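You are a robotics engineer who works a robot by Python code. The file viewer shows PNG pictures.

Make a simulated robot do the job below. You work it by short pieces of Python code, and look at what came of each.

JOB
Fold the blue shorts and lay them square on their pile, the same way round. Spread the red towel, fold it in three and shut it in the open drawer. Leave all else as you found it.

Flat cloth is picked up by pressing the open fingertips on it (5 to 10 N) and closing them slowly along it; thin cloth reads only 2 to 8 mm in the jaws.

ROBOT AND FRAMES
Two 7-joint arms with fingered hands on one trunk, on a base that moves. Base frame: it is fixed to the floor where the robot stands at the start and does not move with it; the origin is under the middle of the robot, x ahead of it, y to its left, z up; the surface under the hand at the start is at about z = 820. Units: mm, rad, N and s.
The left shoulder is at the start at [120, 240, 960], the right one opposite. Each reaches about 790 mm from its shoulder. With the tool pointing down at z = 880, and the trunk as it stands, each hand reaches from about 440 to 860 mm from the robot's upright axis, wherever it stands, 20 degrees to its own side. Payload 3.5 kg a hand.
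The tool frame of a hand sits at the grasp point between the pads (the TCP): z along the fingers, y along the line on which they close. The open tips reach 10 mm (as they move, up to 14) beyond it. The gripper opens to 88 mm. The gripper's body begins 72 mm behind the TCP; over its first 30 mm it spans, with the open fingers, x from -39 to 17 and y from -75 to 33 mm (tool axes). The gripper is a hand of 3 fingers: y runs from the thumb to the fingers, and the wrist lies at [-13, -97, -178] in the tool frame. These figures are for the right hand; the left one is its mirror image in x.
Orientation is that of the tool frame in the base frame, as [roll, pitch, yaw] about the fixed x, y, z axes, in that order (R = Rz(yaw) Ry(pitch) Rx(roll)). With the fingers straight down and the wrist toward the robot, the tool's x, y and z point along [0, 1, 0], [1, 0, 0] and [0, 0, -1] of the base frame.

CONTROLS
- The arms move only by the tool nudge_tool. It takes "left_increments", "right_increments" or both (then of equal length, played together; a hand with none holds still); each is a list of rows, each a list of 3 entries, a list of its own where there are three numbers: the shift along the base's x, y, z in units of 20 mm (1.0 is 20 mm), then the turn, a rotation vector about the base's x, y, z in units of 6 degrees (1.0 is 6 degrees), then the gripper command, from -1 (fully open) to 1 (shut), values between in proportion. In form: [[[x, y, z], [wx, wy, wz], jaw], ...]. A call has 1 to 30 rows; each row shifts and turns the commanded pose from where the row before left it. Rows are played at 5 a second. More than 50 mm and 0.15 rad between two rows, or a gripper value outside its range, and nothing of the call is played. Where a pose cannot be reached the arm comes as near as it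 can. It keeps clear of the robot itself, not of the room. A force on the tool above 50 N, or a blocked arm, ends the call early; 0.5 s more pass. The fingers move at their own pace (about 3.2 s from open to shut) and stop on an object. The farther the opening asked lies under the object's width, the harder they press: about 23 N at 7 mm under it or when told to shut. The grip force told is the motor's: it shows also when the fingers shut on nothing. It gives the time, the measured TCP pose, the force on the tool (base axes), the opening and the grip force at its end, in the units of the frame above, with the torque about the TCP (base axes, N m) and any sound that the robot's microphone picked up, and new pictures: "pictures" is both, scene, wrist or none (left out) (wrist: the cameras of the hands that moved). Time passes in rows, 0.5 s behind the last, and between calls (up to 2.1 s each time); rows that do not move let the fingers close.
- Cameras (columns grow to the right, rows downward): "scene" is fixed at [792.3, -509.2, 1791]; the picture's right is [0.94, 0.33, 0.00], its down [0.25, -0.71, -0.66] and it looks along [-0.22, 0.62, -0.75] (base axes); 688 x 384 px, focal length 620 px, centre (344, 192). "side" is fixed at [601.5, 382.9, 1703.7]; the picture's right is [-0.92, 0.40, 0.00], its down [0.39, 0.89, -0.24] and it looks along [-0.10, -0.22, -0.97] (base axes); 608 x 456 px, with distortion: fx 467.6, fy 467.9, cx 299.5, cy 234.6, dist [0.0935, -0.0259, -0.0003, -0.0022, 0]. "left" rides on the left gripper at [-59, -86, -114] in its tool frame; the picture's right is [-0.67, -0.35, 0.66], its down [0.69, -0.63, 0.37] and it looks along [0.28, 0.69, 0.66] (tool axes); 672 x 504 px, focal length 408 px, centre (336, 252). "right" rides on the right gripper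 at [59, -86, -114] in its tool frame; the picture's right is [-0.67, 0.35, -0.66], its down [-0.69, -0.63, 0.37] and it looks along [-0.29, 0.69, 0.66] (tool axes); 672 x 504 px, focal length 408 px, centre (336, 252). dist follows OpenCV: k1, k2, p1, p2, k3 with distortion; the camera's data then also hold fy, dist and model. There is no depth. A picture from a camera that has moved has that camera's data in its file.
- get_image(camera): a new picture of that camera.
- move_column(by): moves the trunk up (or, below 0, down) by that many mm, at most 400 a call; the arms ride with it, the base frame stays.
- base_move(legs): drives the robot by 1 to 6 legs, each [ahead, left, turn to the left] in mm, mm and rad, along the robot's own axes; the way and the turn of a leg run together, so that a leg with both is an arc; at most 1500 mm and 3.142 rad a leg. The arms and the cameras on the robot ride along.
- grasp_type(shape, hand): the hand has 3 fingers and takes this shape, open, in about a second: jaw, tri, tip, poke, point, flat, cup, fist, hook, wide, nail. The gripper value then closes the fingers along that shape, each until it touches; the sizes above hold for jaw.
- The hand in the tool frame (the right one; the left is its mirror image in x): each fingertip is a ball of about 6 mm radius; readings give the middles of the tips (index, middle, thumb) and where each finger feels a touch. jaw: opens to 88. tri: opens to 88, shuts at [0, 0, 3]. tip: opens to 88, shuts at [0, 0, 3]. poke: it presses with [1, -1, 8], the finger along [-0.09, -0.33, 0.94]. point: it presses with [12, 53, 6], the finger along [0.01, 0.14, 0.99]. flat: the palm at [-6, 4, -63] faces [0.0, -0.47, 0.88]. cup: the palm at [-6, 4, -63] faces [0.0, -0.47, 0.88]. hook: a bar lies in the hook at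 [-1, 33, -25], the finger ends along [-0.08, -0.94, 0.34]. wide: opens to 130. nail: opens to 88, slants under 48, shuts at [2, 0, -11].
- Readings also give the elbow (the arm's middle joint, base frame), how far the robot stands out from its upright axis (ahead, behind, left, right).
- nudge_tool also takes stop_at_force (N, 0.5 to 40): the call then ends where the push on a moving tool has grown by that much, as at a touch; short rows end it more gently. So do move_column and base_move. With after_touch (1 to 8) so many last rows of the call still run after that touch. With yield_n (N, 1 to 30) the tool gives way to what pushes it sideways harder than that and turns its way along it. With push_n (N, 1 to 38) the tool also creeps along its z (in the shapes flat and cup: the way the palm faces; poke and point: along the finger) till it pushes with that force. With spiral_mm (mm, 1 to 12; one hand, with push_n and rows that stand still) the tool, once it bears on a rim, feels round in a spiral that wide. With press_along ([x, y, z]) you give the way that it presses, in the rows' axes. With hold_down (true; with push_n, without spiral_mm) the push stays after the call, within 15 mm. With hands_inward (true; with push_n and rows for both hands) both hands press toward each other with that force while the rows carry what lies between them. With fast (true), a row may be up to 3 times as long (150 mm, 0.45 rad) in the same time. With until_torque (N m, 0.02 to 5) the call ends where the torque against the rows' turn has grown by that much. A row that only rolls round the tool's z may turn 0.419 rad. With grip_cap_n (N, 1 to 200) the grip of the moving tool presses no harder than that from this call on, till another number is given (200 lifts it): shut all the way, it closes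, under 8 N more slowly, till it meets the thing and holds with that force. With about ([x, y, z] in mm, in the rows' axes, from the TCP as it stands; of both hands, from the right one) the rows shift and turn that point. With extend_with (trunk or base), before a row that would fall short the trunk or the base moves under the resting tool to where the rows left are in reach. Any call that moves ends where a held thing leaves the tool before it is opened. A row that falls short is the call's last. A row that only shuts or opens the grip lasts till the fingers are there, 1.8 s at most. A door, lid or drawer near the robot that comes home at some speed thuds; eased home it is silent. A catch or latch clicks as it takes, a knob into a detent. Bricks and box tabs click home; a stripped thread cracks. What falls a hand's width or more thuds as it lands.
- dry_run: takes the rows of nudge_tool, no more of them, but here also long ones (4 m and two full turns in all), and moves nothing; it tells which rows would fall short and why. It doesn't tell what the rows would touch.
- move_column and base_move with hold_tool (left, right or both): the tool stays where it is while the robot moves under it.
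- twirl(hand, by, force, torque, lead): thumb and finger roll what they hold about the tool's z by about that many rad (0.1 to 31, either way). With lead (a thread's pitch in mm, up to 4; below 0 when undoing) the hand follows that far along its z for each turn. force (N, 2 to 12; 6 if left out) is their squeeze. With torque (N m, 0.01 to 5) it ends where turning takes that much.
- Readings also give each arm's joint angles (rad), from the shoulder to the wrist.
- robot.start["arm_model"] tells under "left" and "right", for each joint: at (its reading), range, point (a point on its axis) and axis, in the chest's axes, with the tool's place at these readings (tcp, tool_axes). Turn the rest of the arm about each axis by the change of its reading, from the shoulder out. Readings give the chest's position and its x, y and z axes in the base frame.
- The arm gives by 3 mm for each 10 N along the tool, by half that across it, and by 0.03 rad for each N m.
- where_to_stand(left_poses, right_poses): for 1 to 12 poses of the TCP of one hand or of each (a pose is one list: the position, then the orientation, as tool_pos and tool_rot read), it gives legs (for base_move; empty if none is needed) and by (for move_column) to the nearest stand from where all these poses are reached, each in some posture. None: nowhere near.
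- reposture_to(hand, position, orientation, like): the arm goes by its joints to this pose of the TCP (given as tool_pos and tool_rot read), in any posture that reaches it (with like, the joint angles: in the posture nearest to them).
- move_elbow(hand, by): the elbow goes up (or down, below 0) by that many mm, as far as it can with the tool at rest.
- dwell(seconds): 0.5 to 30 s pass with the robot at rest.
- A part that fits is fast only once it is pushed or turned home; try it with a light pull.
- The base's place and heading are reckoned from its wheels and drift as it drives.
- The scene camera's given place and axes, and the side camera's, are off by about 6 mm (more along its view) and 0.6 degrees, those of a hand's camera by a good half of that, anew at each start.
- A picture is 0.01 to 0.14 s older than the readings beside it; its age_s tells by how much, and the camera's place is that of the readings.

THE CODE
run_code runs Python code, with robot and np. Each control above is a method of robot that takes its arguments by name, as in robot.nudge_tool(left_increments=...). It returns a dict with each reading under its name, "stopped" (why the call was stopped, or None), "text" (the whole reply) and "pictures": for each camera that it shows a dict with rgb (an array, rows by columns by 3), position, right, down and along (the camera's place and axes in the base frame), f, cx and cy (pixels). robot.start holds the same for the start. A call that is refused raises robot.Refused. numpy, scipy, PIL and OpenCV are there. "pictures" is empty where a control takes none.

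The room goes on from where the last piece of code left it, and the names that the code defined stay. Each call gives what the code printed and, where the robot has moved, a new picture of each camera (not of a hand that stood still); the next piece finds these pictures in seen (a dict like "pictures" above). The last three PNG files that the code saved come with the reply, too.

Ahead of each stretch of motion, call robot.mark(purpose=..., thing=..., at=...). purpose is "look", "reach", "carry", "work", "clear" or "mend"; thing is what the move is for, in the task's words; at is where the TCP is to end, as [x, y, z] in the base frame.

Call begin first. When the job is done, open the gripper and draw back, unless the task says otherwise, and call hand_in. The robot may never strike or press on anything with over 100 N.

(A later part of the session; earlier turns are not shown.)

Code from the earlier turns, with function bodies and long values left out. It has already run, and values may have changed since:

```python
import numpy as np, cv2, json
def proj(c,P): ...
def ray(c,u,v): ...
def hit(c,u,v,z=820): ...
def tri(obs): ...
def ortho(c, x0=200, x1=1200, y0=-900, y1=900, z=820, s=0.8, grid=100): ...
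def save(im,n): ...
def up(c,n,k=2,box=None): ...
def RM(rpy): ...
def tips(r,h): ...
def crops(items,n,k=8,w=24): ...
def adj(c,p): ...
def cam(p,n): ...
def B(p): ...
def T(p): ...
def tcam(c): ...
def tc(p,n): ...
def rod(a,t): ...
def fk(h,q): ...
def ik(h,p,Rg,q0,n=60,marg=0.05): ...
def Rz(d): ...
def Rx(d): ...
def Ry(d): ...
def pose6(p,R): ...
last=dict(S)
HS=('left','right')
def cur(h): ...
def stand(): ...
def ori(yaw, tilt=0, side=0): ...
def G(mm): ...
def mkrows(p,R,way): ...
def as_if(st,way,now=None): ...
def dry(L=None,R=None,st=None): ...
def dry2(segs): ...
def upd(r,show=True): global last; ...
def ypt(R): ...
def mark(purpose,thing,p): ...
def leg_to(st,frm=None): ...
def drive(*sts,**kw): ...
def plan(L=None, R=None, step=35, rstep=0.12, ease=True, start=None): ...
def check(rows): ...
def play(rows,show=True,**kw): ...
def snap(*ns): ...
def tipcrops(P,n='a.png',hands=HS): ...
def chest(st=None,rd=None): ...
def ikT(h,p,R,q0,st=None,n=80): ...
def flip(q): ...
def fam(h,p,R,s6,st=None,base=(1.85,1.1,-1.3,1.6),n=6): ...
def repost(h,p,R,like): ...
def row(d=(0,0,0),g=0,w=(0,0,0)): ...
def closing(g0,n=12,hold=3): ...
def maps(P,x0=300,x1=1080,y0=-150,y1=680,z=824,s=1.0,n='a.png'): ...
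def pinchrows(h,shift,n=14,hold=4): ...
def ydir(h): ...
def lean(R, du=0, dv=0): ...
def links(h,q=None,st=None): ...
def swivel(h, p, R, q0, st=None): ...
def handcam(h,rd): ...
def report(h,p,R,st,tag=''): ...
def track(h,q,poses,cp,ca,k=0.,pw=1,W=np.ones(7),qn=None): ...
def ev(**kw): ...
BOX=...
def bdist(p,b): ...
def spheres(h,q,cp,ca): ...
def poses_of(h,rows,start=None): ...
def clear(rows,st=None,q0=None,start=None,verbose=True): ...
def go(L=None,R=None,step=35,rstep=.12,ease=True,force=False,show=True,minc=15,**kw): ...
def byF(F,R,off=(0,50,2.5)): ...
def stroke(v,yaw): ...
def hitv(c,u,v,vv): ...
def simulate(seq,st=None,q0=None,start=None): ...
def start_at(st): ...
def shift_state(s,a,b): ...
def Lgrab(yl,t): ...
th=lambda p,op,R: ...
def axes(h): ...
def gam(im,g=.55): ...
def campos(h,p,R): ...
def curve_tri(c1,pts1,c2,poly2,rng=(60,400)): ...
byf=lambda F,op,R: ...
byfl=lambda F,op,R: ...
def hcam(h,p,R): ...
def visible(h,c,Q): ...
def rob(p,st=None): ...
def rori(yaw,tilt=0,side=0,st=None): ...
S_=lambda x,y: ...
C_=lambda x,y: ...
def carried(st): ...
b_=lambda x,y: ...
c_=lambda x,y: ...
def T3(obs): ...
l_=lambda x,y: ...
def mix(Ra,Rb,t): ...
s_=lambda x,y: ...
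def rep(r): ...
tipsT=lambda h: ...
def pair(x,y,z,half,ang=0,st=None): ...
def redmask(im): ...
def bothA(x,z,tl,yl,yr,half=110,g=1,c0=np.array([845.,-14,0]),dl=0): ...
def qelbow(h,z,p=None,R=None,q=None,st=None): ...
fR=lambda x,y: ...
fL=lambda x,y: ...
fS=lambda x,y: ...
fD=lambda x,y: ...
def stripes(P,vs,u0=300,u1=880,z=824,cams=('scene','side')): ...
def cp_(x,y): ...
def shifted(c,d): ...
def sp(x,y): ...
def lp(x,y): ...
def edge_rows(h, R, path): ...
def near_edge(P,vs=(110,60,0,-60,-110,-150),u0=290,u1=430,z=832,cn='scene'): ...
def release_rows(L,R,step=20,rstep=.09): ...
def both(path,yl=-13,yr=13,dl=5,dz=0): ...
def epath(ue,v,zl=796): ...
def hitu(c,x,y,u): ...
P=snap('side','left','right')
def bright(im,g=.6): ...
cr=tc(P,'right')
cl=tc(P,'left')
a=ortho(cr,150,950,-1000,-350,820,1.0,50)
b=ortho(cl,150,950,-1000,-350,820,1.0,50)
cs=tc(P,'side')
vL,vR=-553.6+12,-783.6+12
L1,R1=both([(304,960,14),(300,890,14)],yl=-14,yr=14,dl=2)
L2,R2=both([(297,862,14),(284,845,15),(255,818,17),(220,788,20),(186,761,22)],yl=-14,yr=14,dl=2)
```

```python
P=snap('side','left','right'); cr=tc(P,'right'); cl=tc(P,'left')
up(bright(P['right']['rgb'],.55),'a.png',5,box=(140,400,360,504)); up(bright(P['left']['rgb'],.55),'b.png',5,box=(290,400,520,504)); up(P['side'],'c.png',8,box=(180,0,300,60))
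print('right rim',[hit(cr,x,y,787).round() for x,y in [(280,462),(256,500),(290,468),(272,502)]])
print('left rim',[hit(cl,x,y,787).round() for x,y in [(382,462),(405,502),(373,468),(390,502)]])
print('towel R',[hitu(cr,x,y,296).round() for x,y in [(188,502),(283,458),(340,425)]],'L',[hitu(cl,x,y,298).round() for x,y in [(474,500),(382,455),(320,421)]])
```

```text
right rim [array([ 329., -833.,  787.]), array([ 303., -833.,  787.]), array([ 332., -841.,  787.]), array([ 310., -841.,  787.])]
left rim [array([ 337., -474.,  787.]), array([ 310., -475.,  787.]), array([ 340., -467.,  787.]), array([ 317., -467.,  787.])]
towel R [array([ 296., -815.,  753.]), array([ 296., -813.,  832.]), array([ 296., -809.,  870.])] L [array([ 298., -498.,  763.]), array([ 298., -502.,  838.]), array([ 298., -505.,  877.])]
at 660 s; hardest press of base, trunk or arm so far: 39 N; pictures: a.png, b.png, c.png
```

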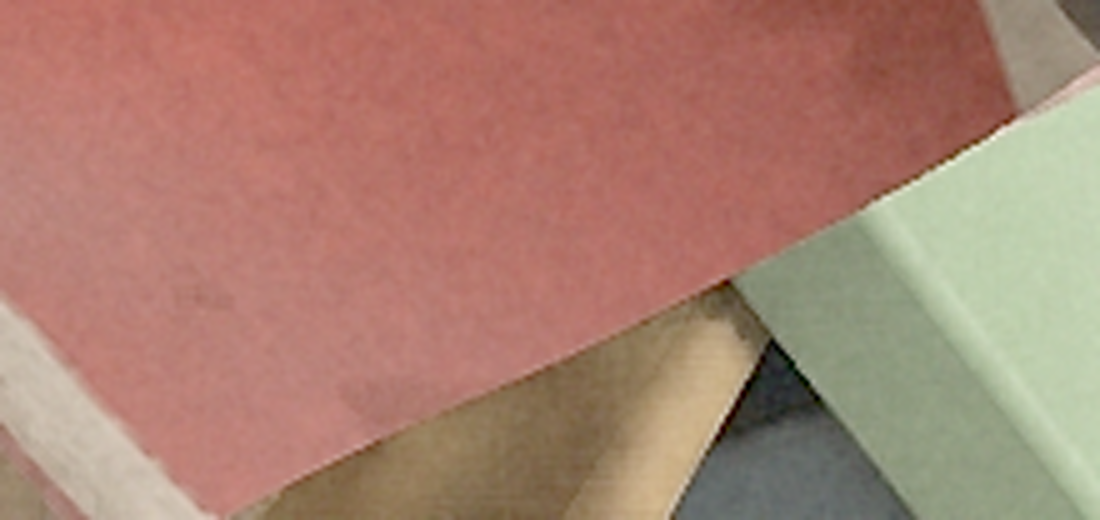

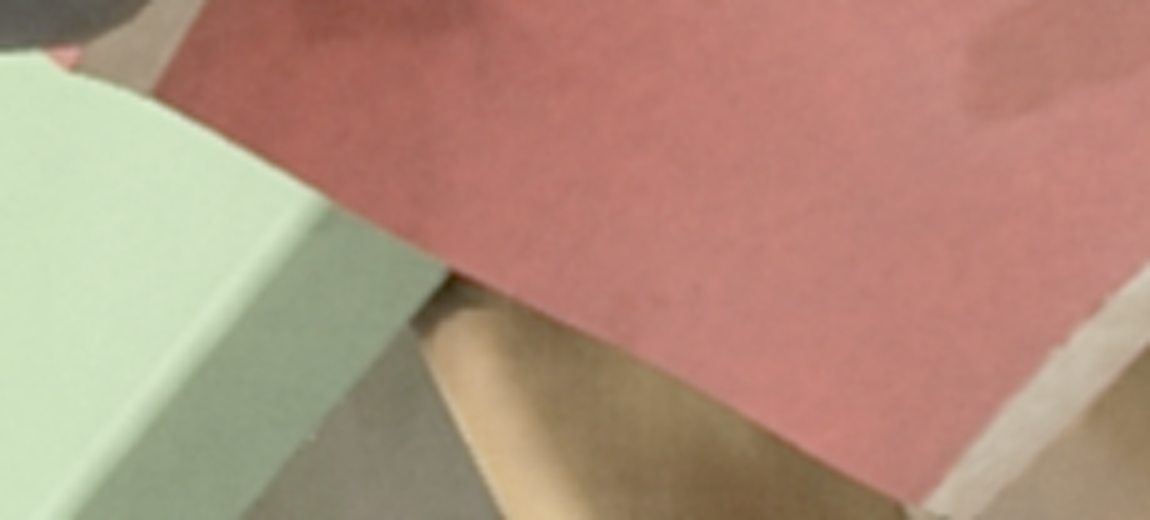

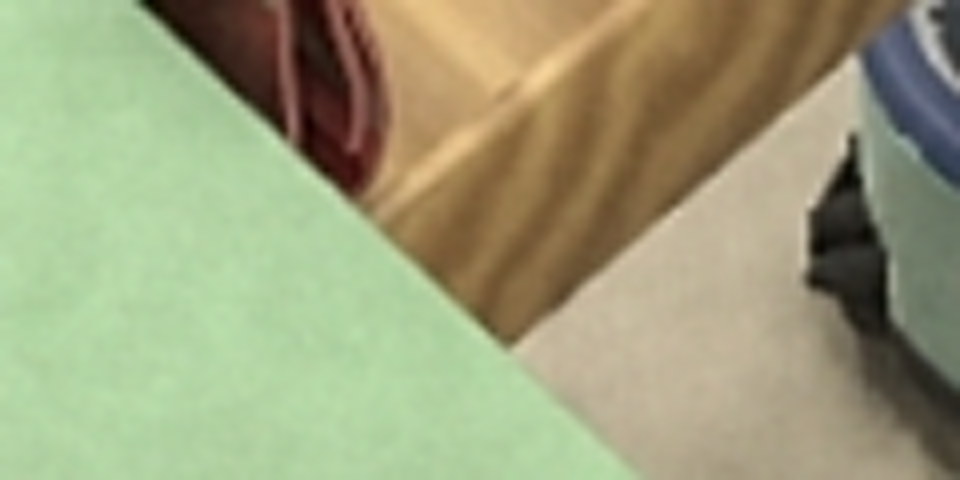

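```python
vL+=2.5; vR+=2.5
L2,R2=both([(296,864,14),(283,846,15),(255,818,17),(221,789,20),(188,762,22)],yl=-14,yr=14,dl=2)
go(L2,R2,step=12,minc=10)
```

```text
t 663.7 stopped: None stand [-3.334e+02 -6.001e+02 -1.000e-01] chest [-28.6, -656.5, 1016.4]
   left [ 190.1 -538.6  762.5] z [ 0.36 -0.1  -0.93] y [ 0.9  -0.22  0.37] F [ 1.  -2.3 -1.2] gap 1.9 grip 23.0 q [0.97, 0.77, -0.92, 2.26, 0.57, -1.7, 1.68]
   right [ 188.1 -768.5  762.4] z [ 0.36  0.08 -0.93] y [0.9  0.22 0.37] F [2.1 1.1 1. ] gap 2.4 grip 22.8 q [0.71, 1.06, -0.66, 2.36, 0.57, -1.38, 1.48]
at 664 s; hardest press of base, trunk or arm so far: 39 N; pictures: scene, right, left, side
```

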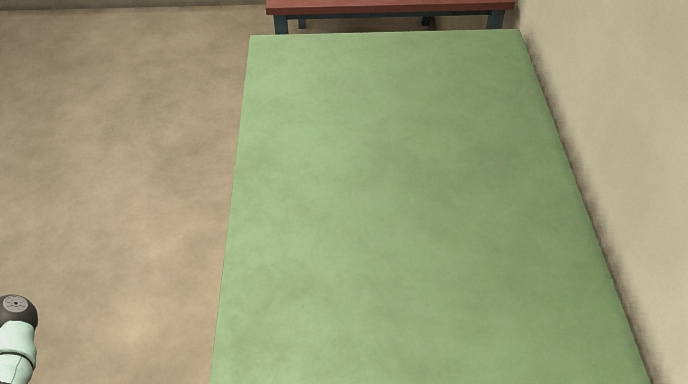

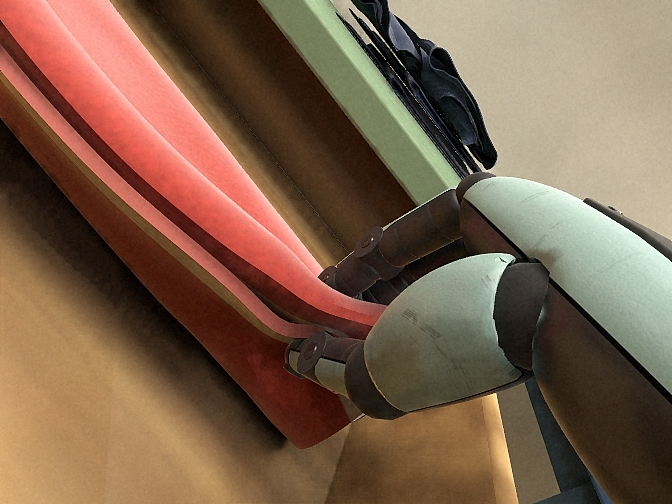

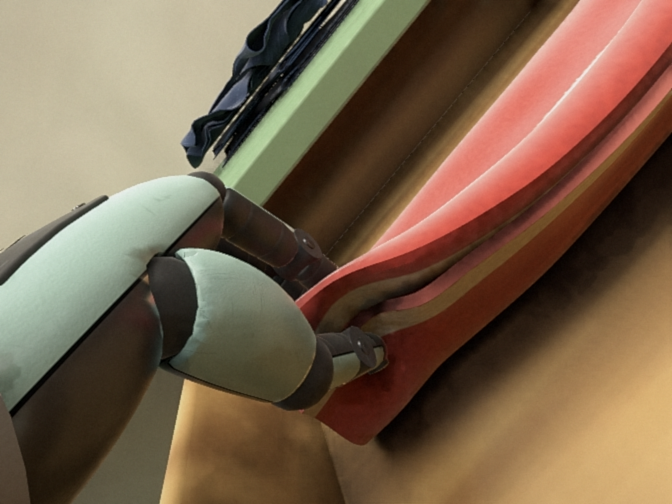

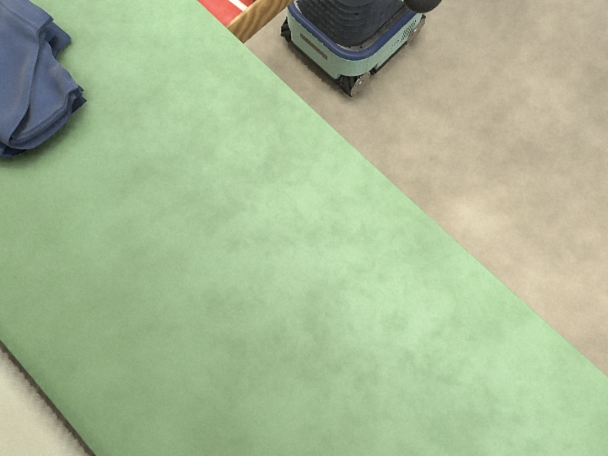

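```python
P=snap('side','left','right'); cr=tc(P,'right'); cl=tc(P,'left')
print('contact R',[hit(cr,x,y,724).round() for x,y in [(296,446),(200,345),(100,245),(3,122)]])
print('contact L',[hit(cl,x,y,724).round() for x,y in [(366,443),(440,368),(540,275),(668,135)]])
print('far edge R',[hit(cr,x,y,740).round() for x,y in [(300,245),(200,115),(112,3)]],'L',[hit(cl,x,y,740).round() for x,y in [(400,215),(480,115),(578,3)]])
print('back wall R',[hit(cr,x,y,720).round() for x,y in [(340,245),(200,70)]],'L',[hit(cl,x,y,720).round() for x,y in [(345,240),(520,20)]])
print(cr['position'],cl['position'],tipsT('left').round(),tipsT('right').round())
```

```text
contact R [array([ 179., -800.,  724.]), array([ 176., -745.,  724.]), array([ 171., -695.,  724.]), array([ 174., -640.,  724.])]
contact L [array([ 188., -504.,  724.]), array([ 184., -547.,  724.]), array([ 176., -598.,  724.]), array([ 174., -662.,  724.])]
far edge R [array([ 269., -740.,  740.]), array([ 276., -646.,  740.]), array([ 280., -566.,  740.])] L [array([ 270., -591.,  740.]), array([ 273., -663.,  740.]), array([ 267., -739.,  740.])]
back wall R [array([ 376., -761.,  720.]), array([ 381., -578.,  720.])] L [array([ 366., -558.,  720.]), array([ 376., -782.,  720.])]
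[  55.1242476  -739.77822172  835.5       ] [  57.32845464 -565.52957331  836.1       ] [[ 197. -546.  762.]
 [ 200. -531.  762.]
 [ 183. -537.  758.]] [[ 195. -761.  762.]
 [ 200. -773.  763.]
 [ 181. -769.  757.]]
at 664 s; hardest press of base, trunk or arm so far: 39 N; pictures: none, as the robot has not moved
```

```python
up(bright(P['right']['rgb'],.6),'a.png',4,box=(260,380,540,504)); up(bright(P['left']['rgb'],.6),'b.png',4,box=(140,360,420,504))
def hitv(c,x,y,v):
    o,d=ray(c,x,y); return o+d*(v-o[1])/d[1]
print('R junction',[hitv(cr,x,y,-833).round() for x,y in [(351,424),(327,500)]])
print('R rim',[hitv(cr,x,y,-833).round() for x,y in [(484,402),(497,500)]],[hitv(cr,x,y,-841).round() for x,y in [(497,397),(513,500)]])
print('L junction',[hitv(cl,x,y,-474).round() for x,y in [(322,428),(344,500)]])
print('L rim',[hitv(cl,x,y,-474).round() for x,y in [(196,385),(177,500)]],[hitv(cl,x,y,-467).round() for x,y in [(184,382),(161,500)]])
```

```text
R junction [array([ 239., -833.,  709.]), array([ 190., -833.,  708.])]
R rim [array([ 202., -833.,  788.]), array([ 157., -833.,  787.])] [array([ 214., -841.,  790.]), array([ 163., -841.,  788.])]
L junction [array([ 241., -474.,  708.]), array([ 194., -474.,  708.])]
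L rim [array([ 219., -474.,  786.]), array([ 160., -474.,  787.])] [array([ 229., -467.,  788.]), array([ 165., -467.,  788.])]
at 664 s; hardest press of base, trunk or arm so far: 39 N; pictures: a.png, b.png
```

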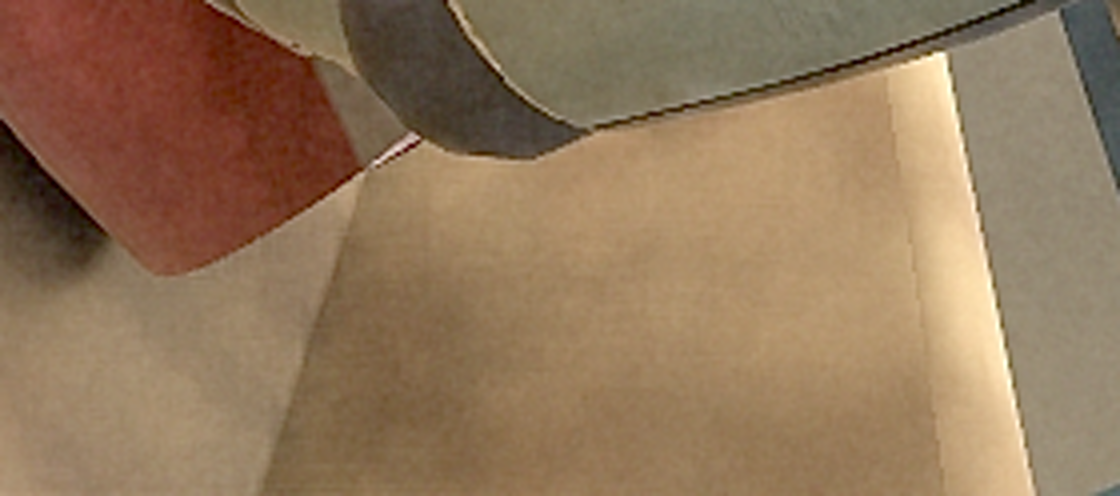

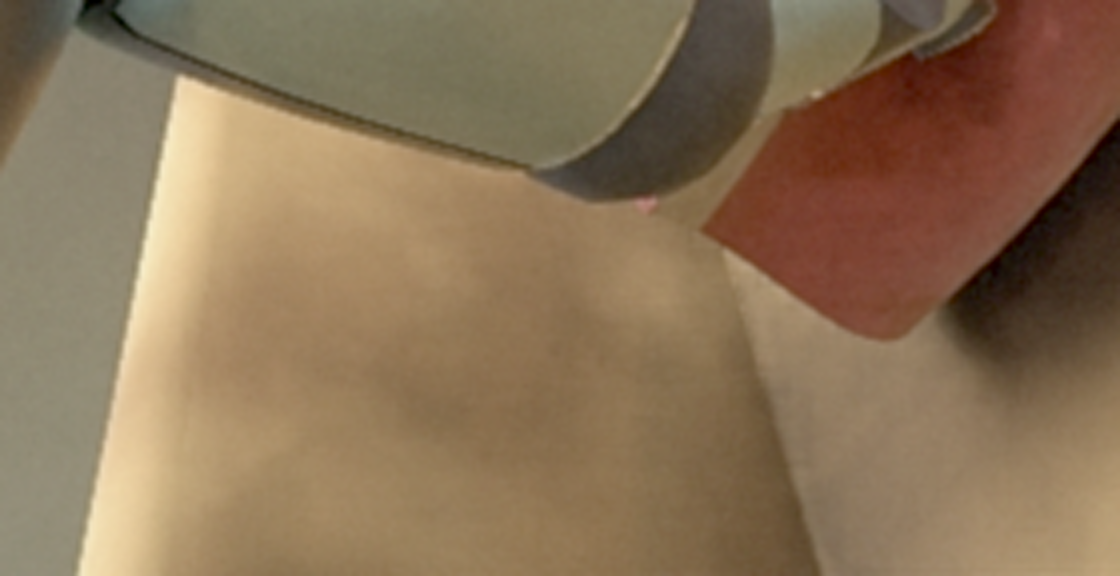

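```python
BOX['dsideL']=([66,-474,700],[335,-466,788]); BOX['dsideR']=([66,-841,700],[335,-833,788]); BOX['panel']=([38,-862,698],[66,-448,796])
L3,R3=both([(174,749,17),(161,737,12)],yl=-14,yr=14,dl=2)
def rel(yaw,u,v):
    R=ori(yaw,12); p=np.array([u,v,737.]); p1=p+R@np.array([0,14,0.])
    return [(p1,R,G(30)),(p1+[-30,0,20],ori(yaw,15),G(36)),(p1+[-56,0,52],ori(yaw,17),G(40)),(p1+[-68,0,110],ori(yaw,14),G(40)),(p1+[-62,0,160],ori(yaw,8),G(40))]
L4=rel(-14,163,vL); R4=rel(14,161,vR)
simulate([('low',L3,R3),('rel',L4,R4)])
print(check(plan(L3+L4,R3+R4)))
cs=tc(P,'side'); save(ortho(cs,-1100,400,-1300,700,0,.55,200),'a.png')
```

```text
low
  clr left (9, 'cam', 'panel', 3) elbow end [ -16. -221.  824.] q [0.96, 0.73, -0.91, 2.26, 0.77, -1.83, 1.7] margin 0.25 err 0
  clr right (9, 'cam', 'panel', 3) elbow end [  -83. -1073.   862.] q [0.73, 1.06, -0.7, 2.36, 0.76, -1.49, 1.48] margin 0.15 err 0
rel
  clr left (11, 'cam', 'panel', 0) elbow end [  61. -267.  907.] q [1.34, 0.66, -0.64, 2.46, 1.97, -2.8, 2.46] margin 0.02 err 15
  clr right (11, 'cam', 'panel', 0) elbow end [  -27. -1076.   960.] q [1.13, 1.21, -0.43, 2.49, 1.69, -2.04, 1.85] margin 0.02 err 80
(False, "left hand would fall short: row 8, 9, 10 (row 8: the arm would meet the robot's body; short by 30.0 mm and 0.035 rad; another posture of the arm reaches the last pose; with extend_with the robot looks for a place from which the rows are in reach) | right hand would fall short: row 5, 6, 7, 8 (row 5: joint 4 at its end (1 is at the shoulder); short by 9.0 mm and 0.017 rad; another posture of the arm reaches the last pose; with extend_with the robot looks for a place from which the rows are in reach)")
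at 664 s; hardest press of base, trunk or arm so far: 39 N; pictures: scene, side, a.png
```

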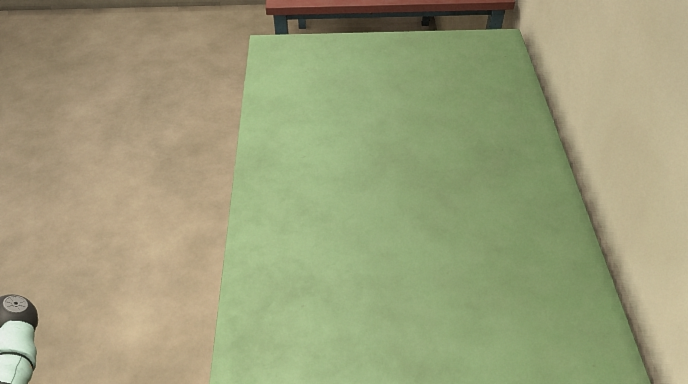

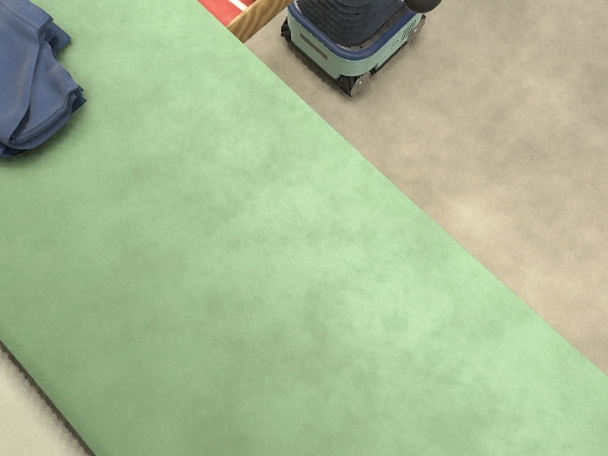

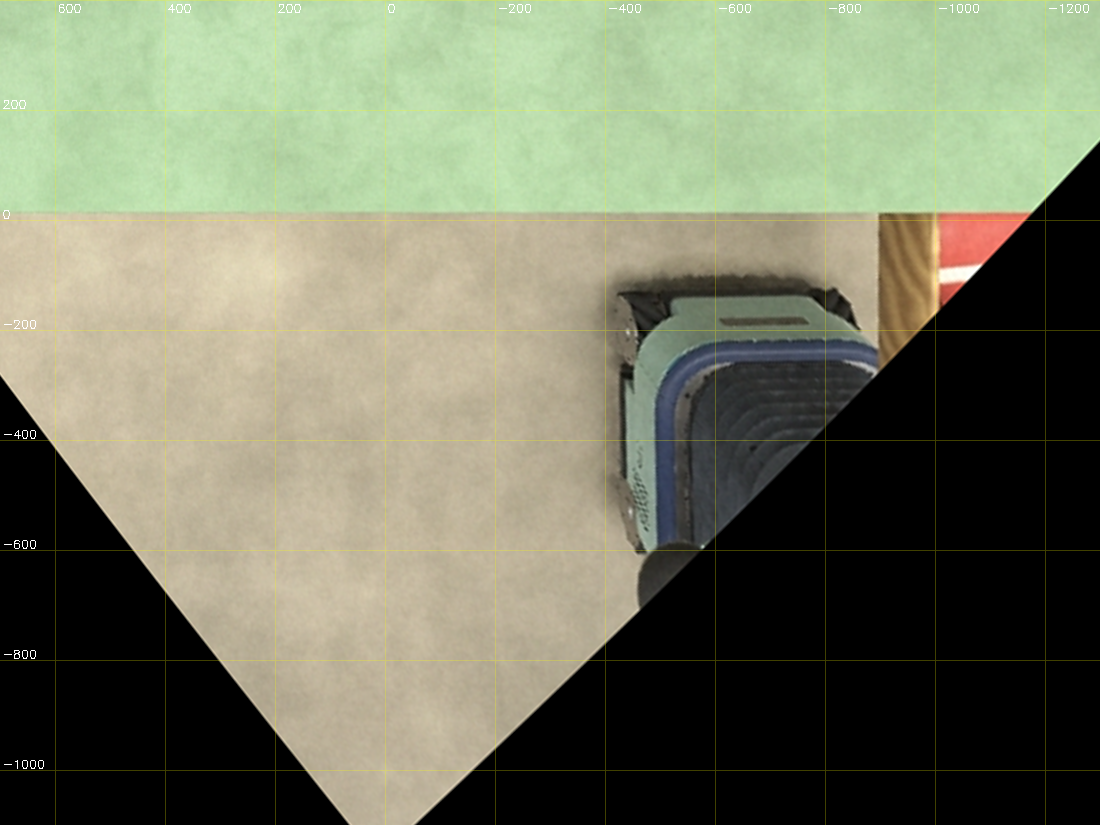

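```python
def hold_sim(st):
    # follow the arms while the base backs under resting tools
    q={h:np.array(last[h+'_joint angles']) for h in HS}; s0=np.array(stand())
    for a in np.linspace(0,1,8)[1:]:
        sti=s0+(np.array(st)-s0)*a; cp,ca=chest(sti)
        for h in HS:
            tr=track(h,q[h],poses_of(h,[row(g=1)]*2,None),cp,ca,k=.05,pw=3); q[h]=tr[-1][0]
    return q
for st in [(-500,-600,0),(-530,-600,0)]:
  for tilt in (45,60):
    print('=====',st,tilt)
    q0=hold_sim(st)
    Rp=[([60,-765,880],ori(14,25),0),([-5,-760,820],ori(14,tilt-5),1),([-5,-760,750],ori(14,tilt),1)]
    Rq=[([320,-760,750],ori(14,tilt),1)]
    simulate([('low',L3,R3),('rel',L4,R4),('front',None,Rp),('push',None,Rq)],st=st,q0=q0)
```

```text
===== (-500, -600, 0) 45
low
  clr left (9, 'cam', 'panel', 3) elbow end [-121. -256.  883.] q [1.26, 0.69, -0.96, 1.62, 0.81, -1.28, 1.34] margin 0.90 err 0
  clr right (9, 'cam', 'panel', 3) elbow end [ -165. -1018.   884.] q [1.09, 0.92, -0.8, 1.71, 0.89, -1.14, 1.12] margin 0.80 err 0
rel
  clr left (11, 'cam', 'panel', 0) elbow end [ -97. -250.  962.] q [1.5, 0.79, -0.79, 1.86, 1.36, -1.82, 1.53] margin 0.55 err 0
  clr right (11, 'cam', 'panel', 0) elbow end [ -149. -1038.   974.] q [1.36, 1.1, -0.69, 1.96, 1.44, -1.62, 1.32] margin 0.46 err 0
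front
  clr right (126, 'cuff', 'panel', 9) elbow end [ -313. -1078.   829.] q [0.46, 1.03, -0.81, 2.36, -0.37, -1.12, 1.78] margin 0.02 err 31
push
  clr right (-47, 'wrist', 'panel', 8) elbow end [-124. -930.  864.] q [1.22, 0.61, -0.84, 0.96, -0.48, -0.29, 1.7] margin 0.19 err 0
===== (-500, -600, 0) 60
low
  clr left (9, 'cam', 'panel', 3) elbow end [-121. -256.  883.] q [1.26, 0.69, -0.96, 1.62, 0.81, -1.28, 1.34] margin 0.90 err 0
  clr right (9, 'cam', 'panel', 3) elbow end [ -165. -1018.   884.] q [1.09, 0.92, -0.8, 1.71, 0.89, -1.14, 1.12] margin 0.80 err 0
rel
  clr left (11, 'cam', 'panel', 0) elbow end [ -97. -250.  962.] q [1.5, 0.79, -0.79, 1.86, 1.36, -1.82, 1.53] margin 0.55 err 0
  clr right (11, 'cam', 'panel', 0) elbow end [ -149. -1038.   974.] q [1.36, 1.1, -0.69, 1.96, 1.44, -1.62, 1.32] margin 0.46 err 0
front
  clr right (128, 'cuff', 'panel', 5) elbow end [ -345. -1064.   801.] q [0.34, 0.93, -0.8, 2.22, -0.95, -1.0, 2.05] margin 0.02 err 23
push
  clr right (-66, 'wrist', 'panel', 8) elbow end [-128. -915.  849.] q [1.19, 0.55, -0.9, 0.82, -1.49, -0.52, 2.82] margin 0.18 err 0
===== (-530, -600, 0) 45
low
  clr left (9, 'cam', 'panel', 3) elbow end [-141. -270.  893.] q [1.32, 0.65, -0.98, 1.47, 0.83, -1.19, 1.25] margin 1.04 err 0
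  clr right (9, 'cam', 'panel', 3) elbow end [ -179. -1003.   890.] q [1.16, 0.87, -0.83, 1.57, 0.91, -1.07, 1.04] margin 0.94 err 0
rel
  clr left (11, 'cam', 'panel', 0) elbow end [-122. -257.  972.] q [1.55, 0.77, -0.83, 1.73, 1.33, -1.71, 1.43] margin 0.68 err 0
  clr right (11, 'cam', 'panel', 0) elbow end [ -168. -1026.   977.] q [1.41, 1.06, -0.73, 1.83, 1.42, -1.56, 1.23] margin 0.58 err 0
front
  clr right (126, 'cuff', 'panel', 9) elbow end [ -328. -1071.   826.] q [0.52, 1.0, -0.78, 2.28, -0.32, -1.06, 1.74] margin 0.06 err 0
push
  clr right (-47, 'wrist', 'panel', 8) elbow end [-140. -881.  867.] q [1.28, 0.44, -0.6, 0.65, -0.78, -0.06, 1.65] margin 0.27 err 0
===== (-530, -600, 0) 60
low
  clr left (9, 'cam', 'panel', 3) elbow end [-141. -270.  893.] q [1.32, 0.65, -0.98, 1.47, 0.83, -1.19, 1.25] margin 1.04 err 0
  clr right (9, 'cam', 'panel', 3) elbow end [ -179. -1003.   890.] q [1.16, 0.87, -0.83, 1.57, 0.91, -1.07, 1.04] margin 0.94 err 0
rel
  clr left (11, 'cam', 'panel', 0) elbow end [-122. -257.  972.] q [1.55, 0.77, -0.83, 1.73, 1.33, -1.71, 1.43] margin 0.68 err 0
  clr right (11, 'cam', 'panel', 0) elbow end [ -168. -1026.   977.] q [1.41, 1.06, -0.73, 1.83, 1.42, -1.56, 1.23] margin 0.58 err 0
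front
  clr right (133, 'cuff', 'panel', 9) elbow end [ -362. -1054.   794.] q [0.39, 0.89, -0.75, 2.15, -0.92, -0.92, 2.02] margin 0.07 err 0
push
  clr right (-66, 'wrist', 'panel', 8) elbow end [-133. -860.  875.] q [1.36, 0.41, -1.08, 0.41, -1.7, -0.6, 2.98] margin 0.02 err 59
at 664 s; hardest press of base, trunk or arm so far: 39 N; pictures: none, as the robot has not moved
```

```python
mark('carry','red towel',[162,-654,737])
r=drive((-515,-600,0),hold_tool='both')
```

```text
t 668.0 stopped: None stand [-5.168e+02 -5.985e+02 -2.000e-01] chest [-198.5, -721.7, 1016.6]
   left [ 189.6 -539.6  762.1] z [ 0.36 -0.1  -0.93] y [ 0.9  -0.22  0.37] F [ 0.2 -3.  -1.7] gap 1.9 grip 23.0 q [1.27, 0.68, -0.94, 1.54, 0.61, -1.11, 1.33]
   right [ 187.  -769.8  761.5] z [ 0.36  0.09 -0.93] y [0.9  0.22 0.37] F [ 1.2 -0.3 -1. ] gap 2.4 grip 23.1 q [1.09, 0.88, -0.76, 1.64, 0.69, -0.98, 1.09]
at 668 s; hardest press of base, trunk or arm so far: 39 N; pictures: scene, side
```

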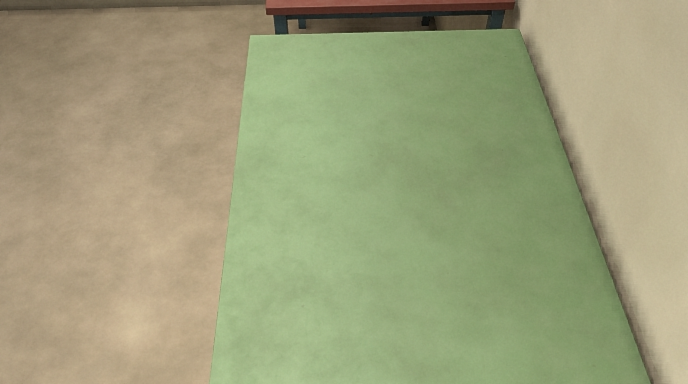

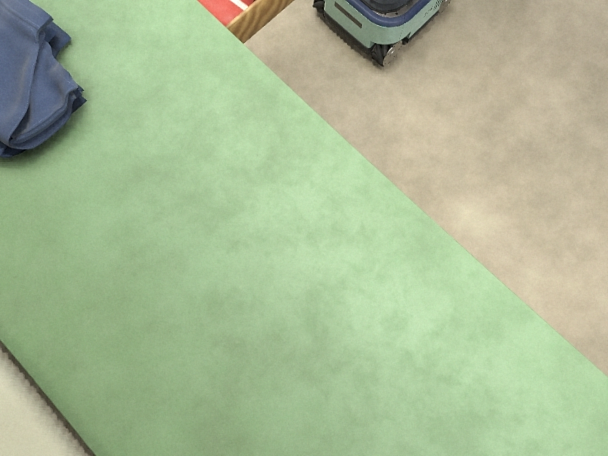

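```python
P0=P; P=snap('left','right'); cr=tc(P,'right'); cl=tc(P,'left')
save(np.vstack([np.hstack([P0['left']['rgb'],P0['right']['rgb']]),np.hstack([P['left']['rgb'],P['right']['rgb']])]),'a.png')
```

```text
at 668 s; hardest press of base, trunk or arm so far: 39 N; pictures: a.png
```

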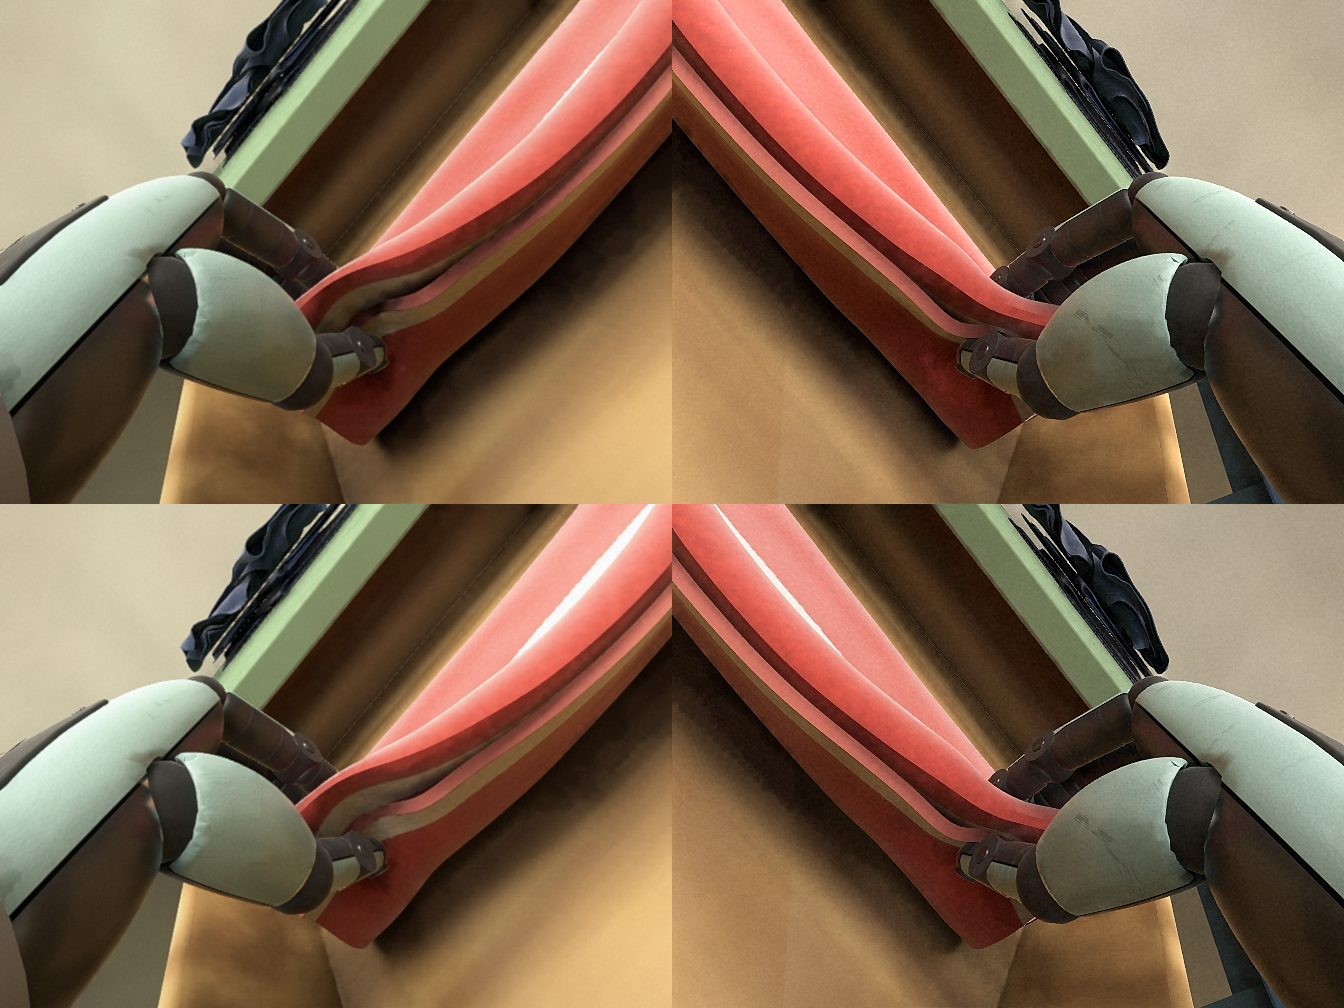

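```python
L3,R3=both([(173,750,17),(158,737,12)],yl=-14,yr=14,dl=2)
go(L3,R3,step=8,rstep=.04,minc=6,stop_at_force=12)
```

```text
t 670.2 stopped: None stand [-5.168e+02 -5.985e+02 -2.000e-01] chest [-198.9, -721.9, 1016.8]
   left [ 159.9 -538.8  737.5] z [ 0.21 -0.05 -0.98] y [ 0.95 -0.24  0.21] F [ 0.2 -0.4 -2.9] gap 1.9 grip 23.1 q [1.28, 0.68, -0.96, 1.57, 0.81, -1.25, 1.31]
   right [ 157.9 -768.6  738.1] z [ 0.2   0.05 -0.98] y [0.95 0.23 0.21] F [ 3.1 -0.1  2. ] gap 2.3 grip 23.2 q [1.12, 0.9, -0.8, 1.66, 0.9, -1.12, 1.09]
at 670 s; hardest press of base, trunk or arm so far: 39 N; pictures: scene, right, left, side
```

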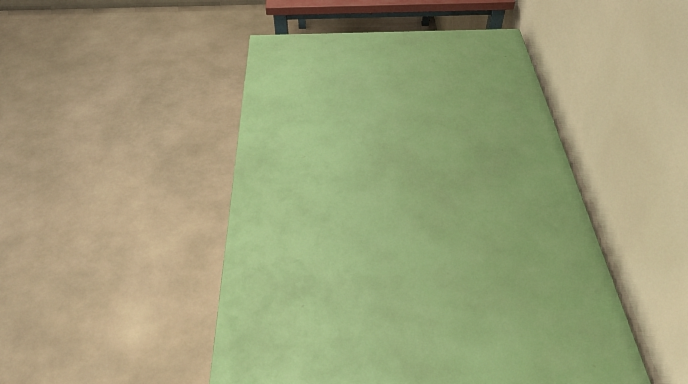

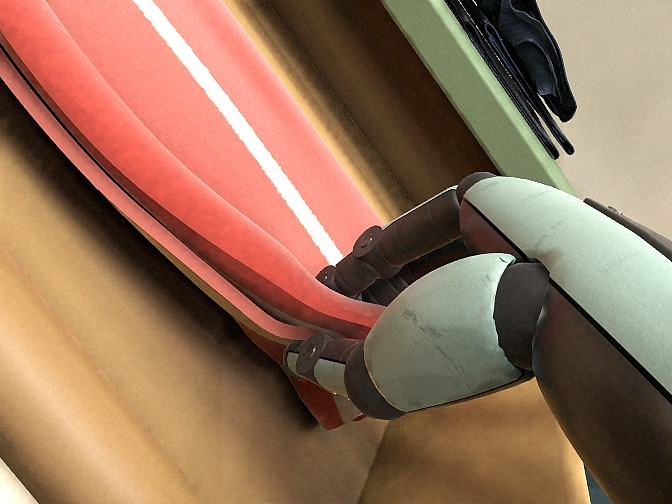

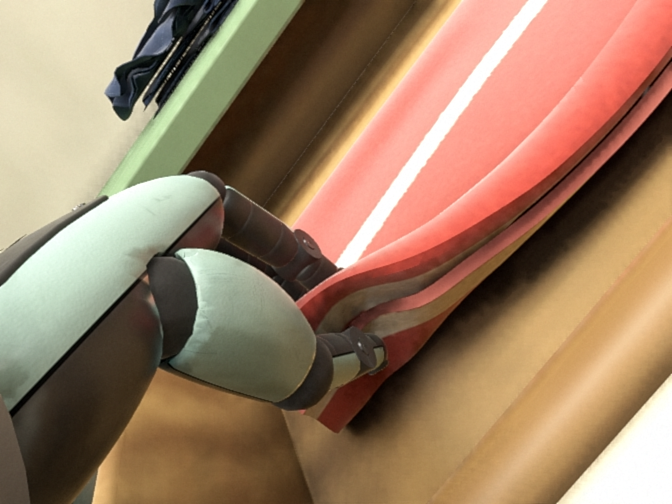

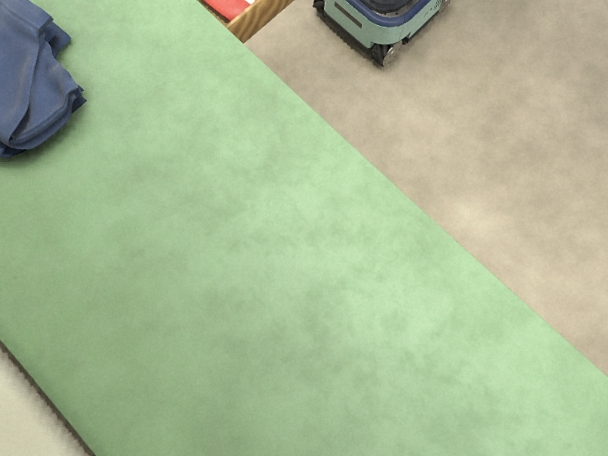

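```python
P=snap('left','right'); cr=tc(P,'right'); cl=tc(P,'left')
print(cl['position'],cr['position'])
print('white edge',[hit(cl,x,y,z).round() for x,y in [(558,502),(670,374)] for z in (790,795)],[hit(cr,x,y,793).round() for x,y in [(2,466),(34,502)]])
print('inner wall rim',[hit(cl,x,y,787).round() for x,y in [(432,500),(670,228)]],[hit(cr,x,y,787).round() for x,y in [(2,275),(200,500)]])
print('far edge',[hit(cl,x,y,722).round() for x,y in [(295,225),(462,2)]],[hit(cr,x,y,722).round() for x,y in [(380,222),(222,2)]])
L4=rel(-14,160,vL); R4=rel(14,158,vR)
L4=L4[:4]; R4=R4[:4]
rows=release_rows(L4,R4,step=14)
print(check(rows)); clear(rows)
```

```text
[  40.97181025 -569.79105009  830.5       ] [  38.79861335 -737.61404379  831.3       ]
white edge [array([  56., -562.,  790.]), array([  54., -563.,  795.]), array([  56., -575.,  790.]), array([  54., -575.,  795.])] [array([  50., -738.,  793.]), array([  50., -741.,  793.])]
inner wall rim [array([  66., -551.,  787.]), array([  65., -589.,  787.])] [array([  61., -723.,  787.]), array([  61., -753.,  787.])]
far edge [array([ 295., -546.,  722.]), array([ 291., -723.,  722.])] [array([ 298., -762.,  722.]), array([ 307., -581.,  722.])]
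(True, 'every row is in reach')
  clr left (9, 'cam', 'panel', 0) elbow end [-127. -239.  924.] q [1.36, 0.78, -0.84, 1.91, 1.07, -1.65, 1.51] margin 0.60 err 0
  clr right (10, 'cam', 'panel', 0) elbow end [ -182. -1045.   935.] q [1.19, 1.07, -0.7, 2.01, 1.14, -1.43, 1.3] margin 0.51 err 0
at 670 s; hardest press of base, trunk or arm so far: 39 N; pictures: scene, side
```

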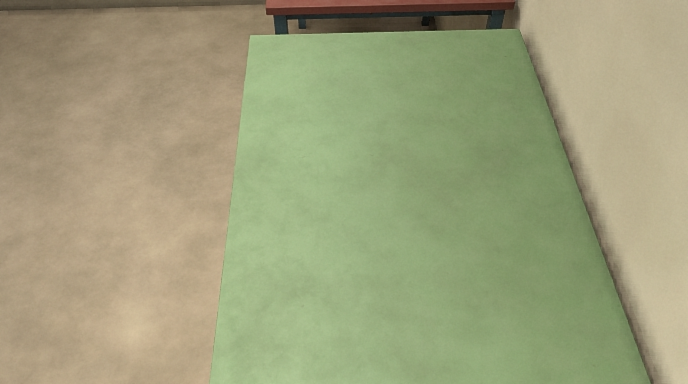

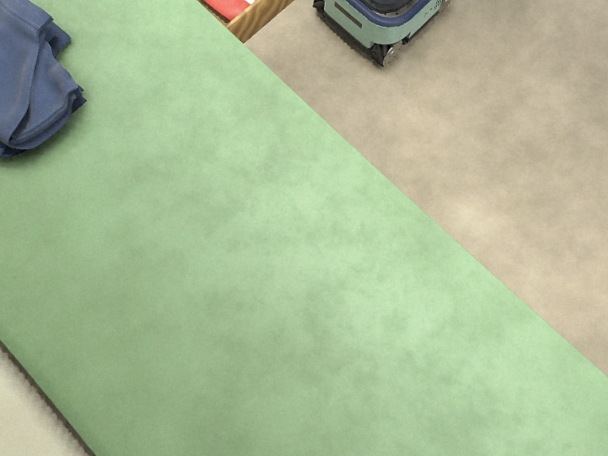

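```python
mark('clear','red towel',[105,-654,850])
play(rows)
```

```text
t 673.8 stopped: None stand [-5.168e+02 -5.985e+02 -2.000e-01] chest [-198.9, -721.9, 1016.8]
   left [ 105.  -542.8  849.7] z [ 0.23 -0.06 -0.97] y [ 0.94 -0.23  0.24] F [ 1.1 -0.5 -3.3] gap 38.7 grip 0.0 q [1.36, 0.78, -0.84, 1.92, 1.08, -1.66, 1.52]
   right [ 103.1 -766.4  849.2] z [ 0.24  0.05 -0.97] y [0.94 0.24 0.24] F [ 2.3  0.5 -1.8] gap 38.9 grip 0.1 q [1.19, 1.08, -0.71, 2.02, 1.13, -1.44, 1.31]
at 674 s; hardest press of base, trunk or arm so far: 39 N; pictures: scene, right, left, side
```

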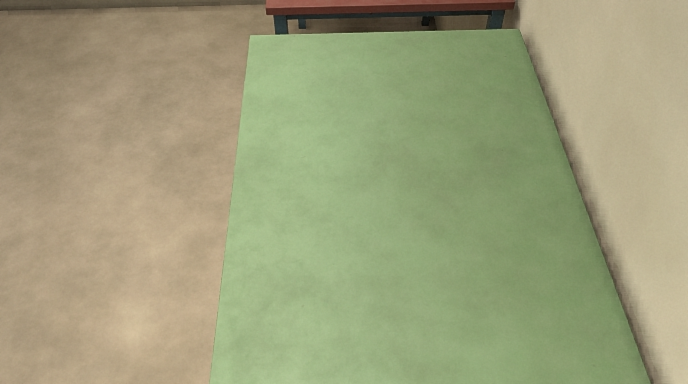

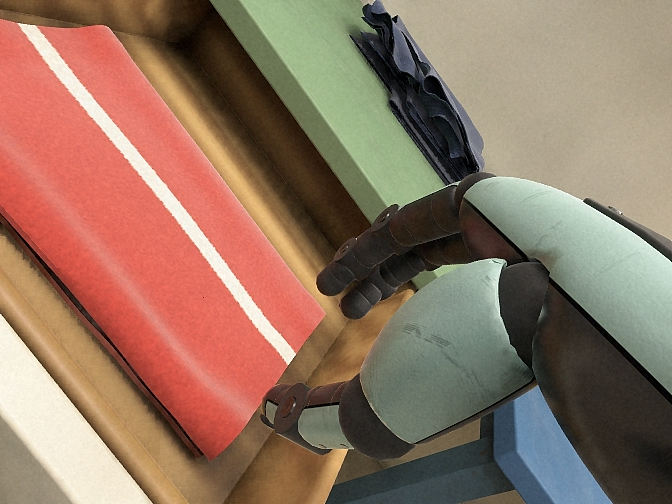

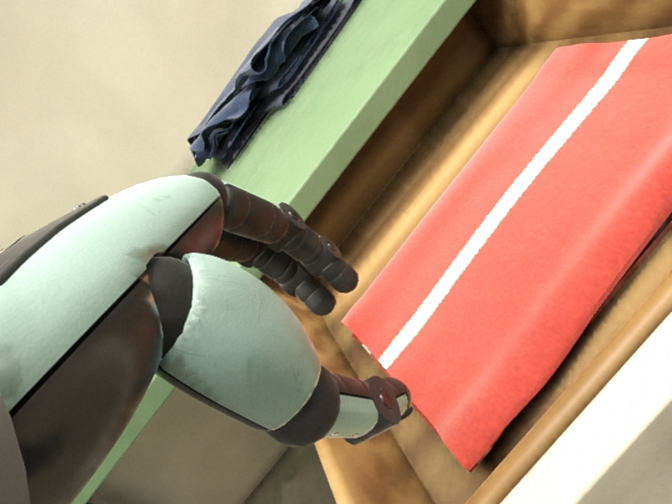

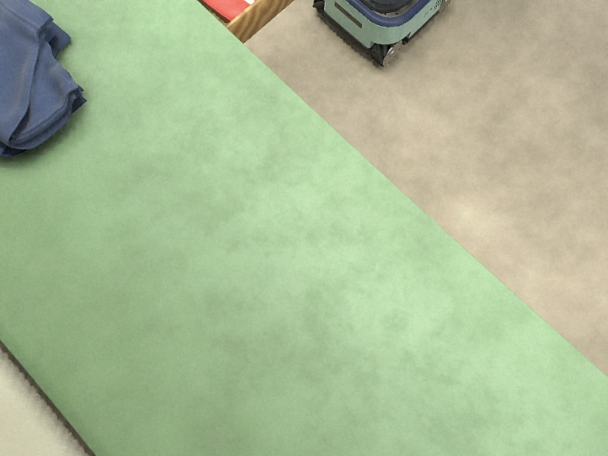

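```python
P=snap('left','right'); cr=tc(P,'right'); cl=tc(P,'left')
print('far-left',T3([(cl,342,322),(cr,105,26)]),'far-right',T3([(cl,557,47),(cr,325,315)]))
print('stripe L',T3([(cl,384,366),(cr,27,24)]),'stripe R',T3([(cl,637,39),(cr,293,361)]))
print('near',hit(cl,471,470,718).round(),hit(cr,211,459,718).round())
print('panel top R',[hit(cr,x,y,793).round() for x,y in [(2,315),(148,502),(2,388),(85,502)]])
print('panel top L',[hit(cl,x,y,793).round() for x,y in [(518,502),(670,330),(580,502),(670,398)]])
a=ortho(cr,0,450,-900,-400,722,1.3,50); b=ortho(cl,0,450,-900,-400,722,1.3,50)
save(np.hstack([b,a]),'a.png')
up(P['left'],'b.png',4,box=(480,300,672,504))
```

```text
far-left (array([ 274., -500.,  735.]), array([1.2, 1.2])) far-right (array([ 296., -807.,  719.]), array([0., 0.]))
stripe L (array([ 208., -505.,  729.]), array([2.2, 2.2])) stripe R (array([ 228., -810.,  715.]), array([0.3, 0.3]))
near [ 114. -506.  718.] [ 121. -804.  718.]
panel top R [array([  51., -698.,  793.]), array([  48., -773.,  793.]), array([  38., -718.,  793.]), array([  36., -758.,  793.])]
panel top L [array([  52., -535.,  793.]), array([  51., -607.,  793.]), array([  40., -549.,  793.]), array([  40., -589.,  793.])]
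at 674 s; hardest press of base, trunk or arm so far: 39 N; pictures: a.png, b.png
```

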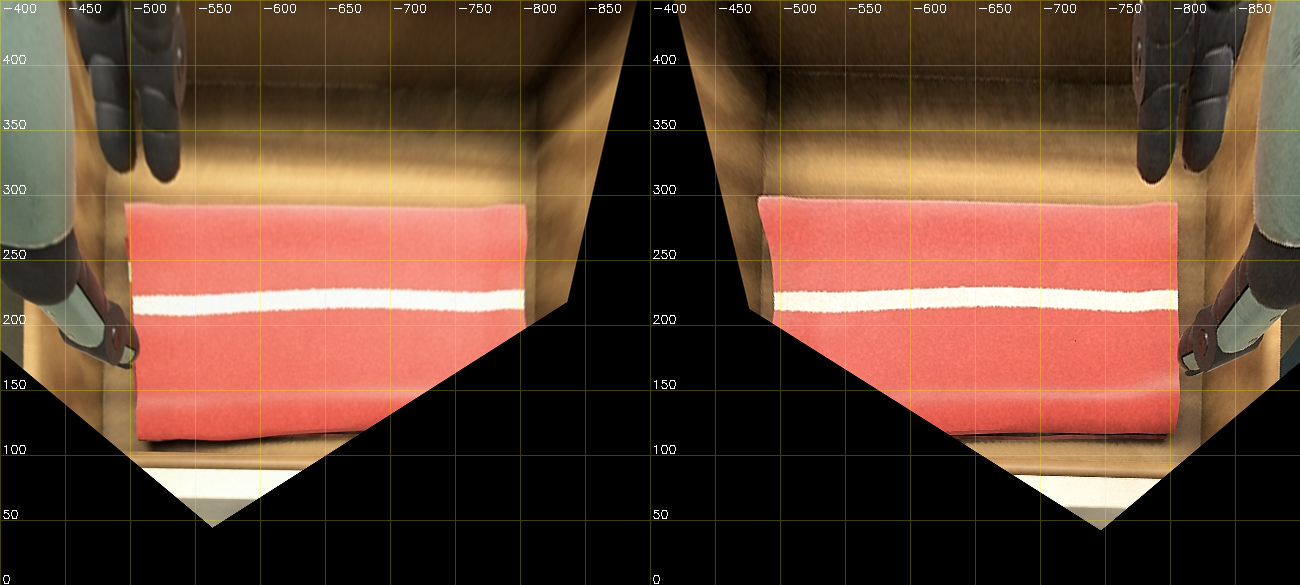

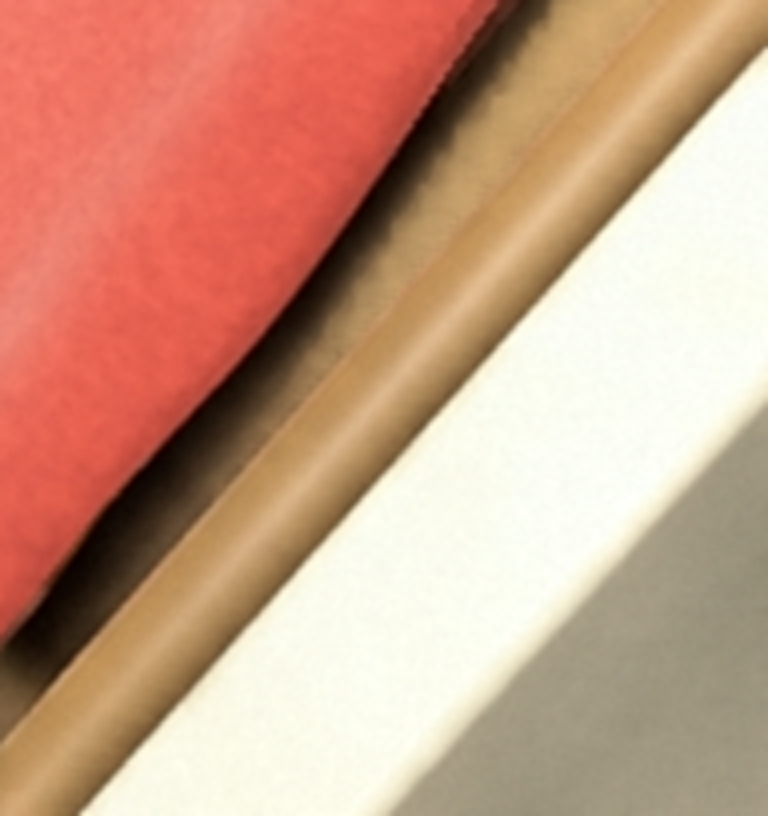

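```python
BOX['panel']=([36,-862,698],[64,-448,796])
Lw=[([70,-520,872],ori(-18,16),G(50)),([30,-490,885],ori(-24,18),G(60))]
Rw=[([45,-768,850],ori(12,19),G(20)),([-5,-770,812],ori(10,27),1)]
q,s=simulate([('out',Lw,Rw),('front',None,[([-2,-770,775],ori(8,36),1),([15,-770,755],ori(8,42),1)])])
print(check(plan(Lw,Rw)))
print(check(plan(None,Rw+[([-2,-770,775],ori(8,36),1),([15,-770,755],ori(8,42),1),([320,-770,755],ori(8,50),1)])))
```

```text
out
  clr left (125, 'cuff', 'panel', 0) elbow end [-181. -155.  945.] q [1.21, 1.09, -0.68, 2.29, 1.18, -1.52, 1.4] margin 0.22 err 0
  clr right (120, 'cuff', 'panel', 0) elbow end [ -255. -1083.   893.] q [0.81, 1.15, -0.71, 2.49, 0.59, -1.54, 1.7] margin 0.02 err 0
front
  clr right (106, 'cuff', 'panel', 4) elbow end [ -292. -1070.   838.] q [0.61, 1.02, -0.85, 2.3, -0.15, -1.28, 1.81] margin 0.03 err 0
(True, 'every row is in reach')
(True, 'every row is in reach')
at 674 s; hardest press of base, trunk or arm so far: 39 N; pictures: scene, side
```

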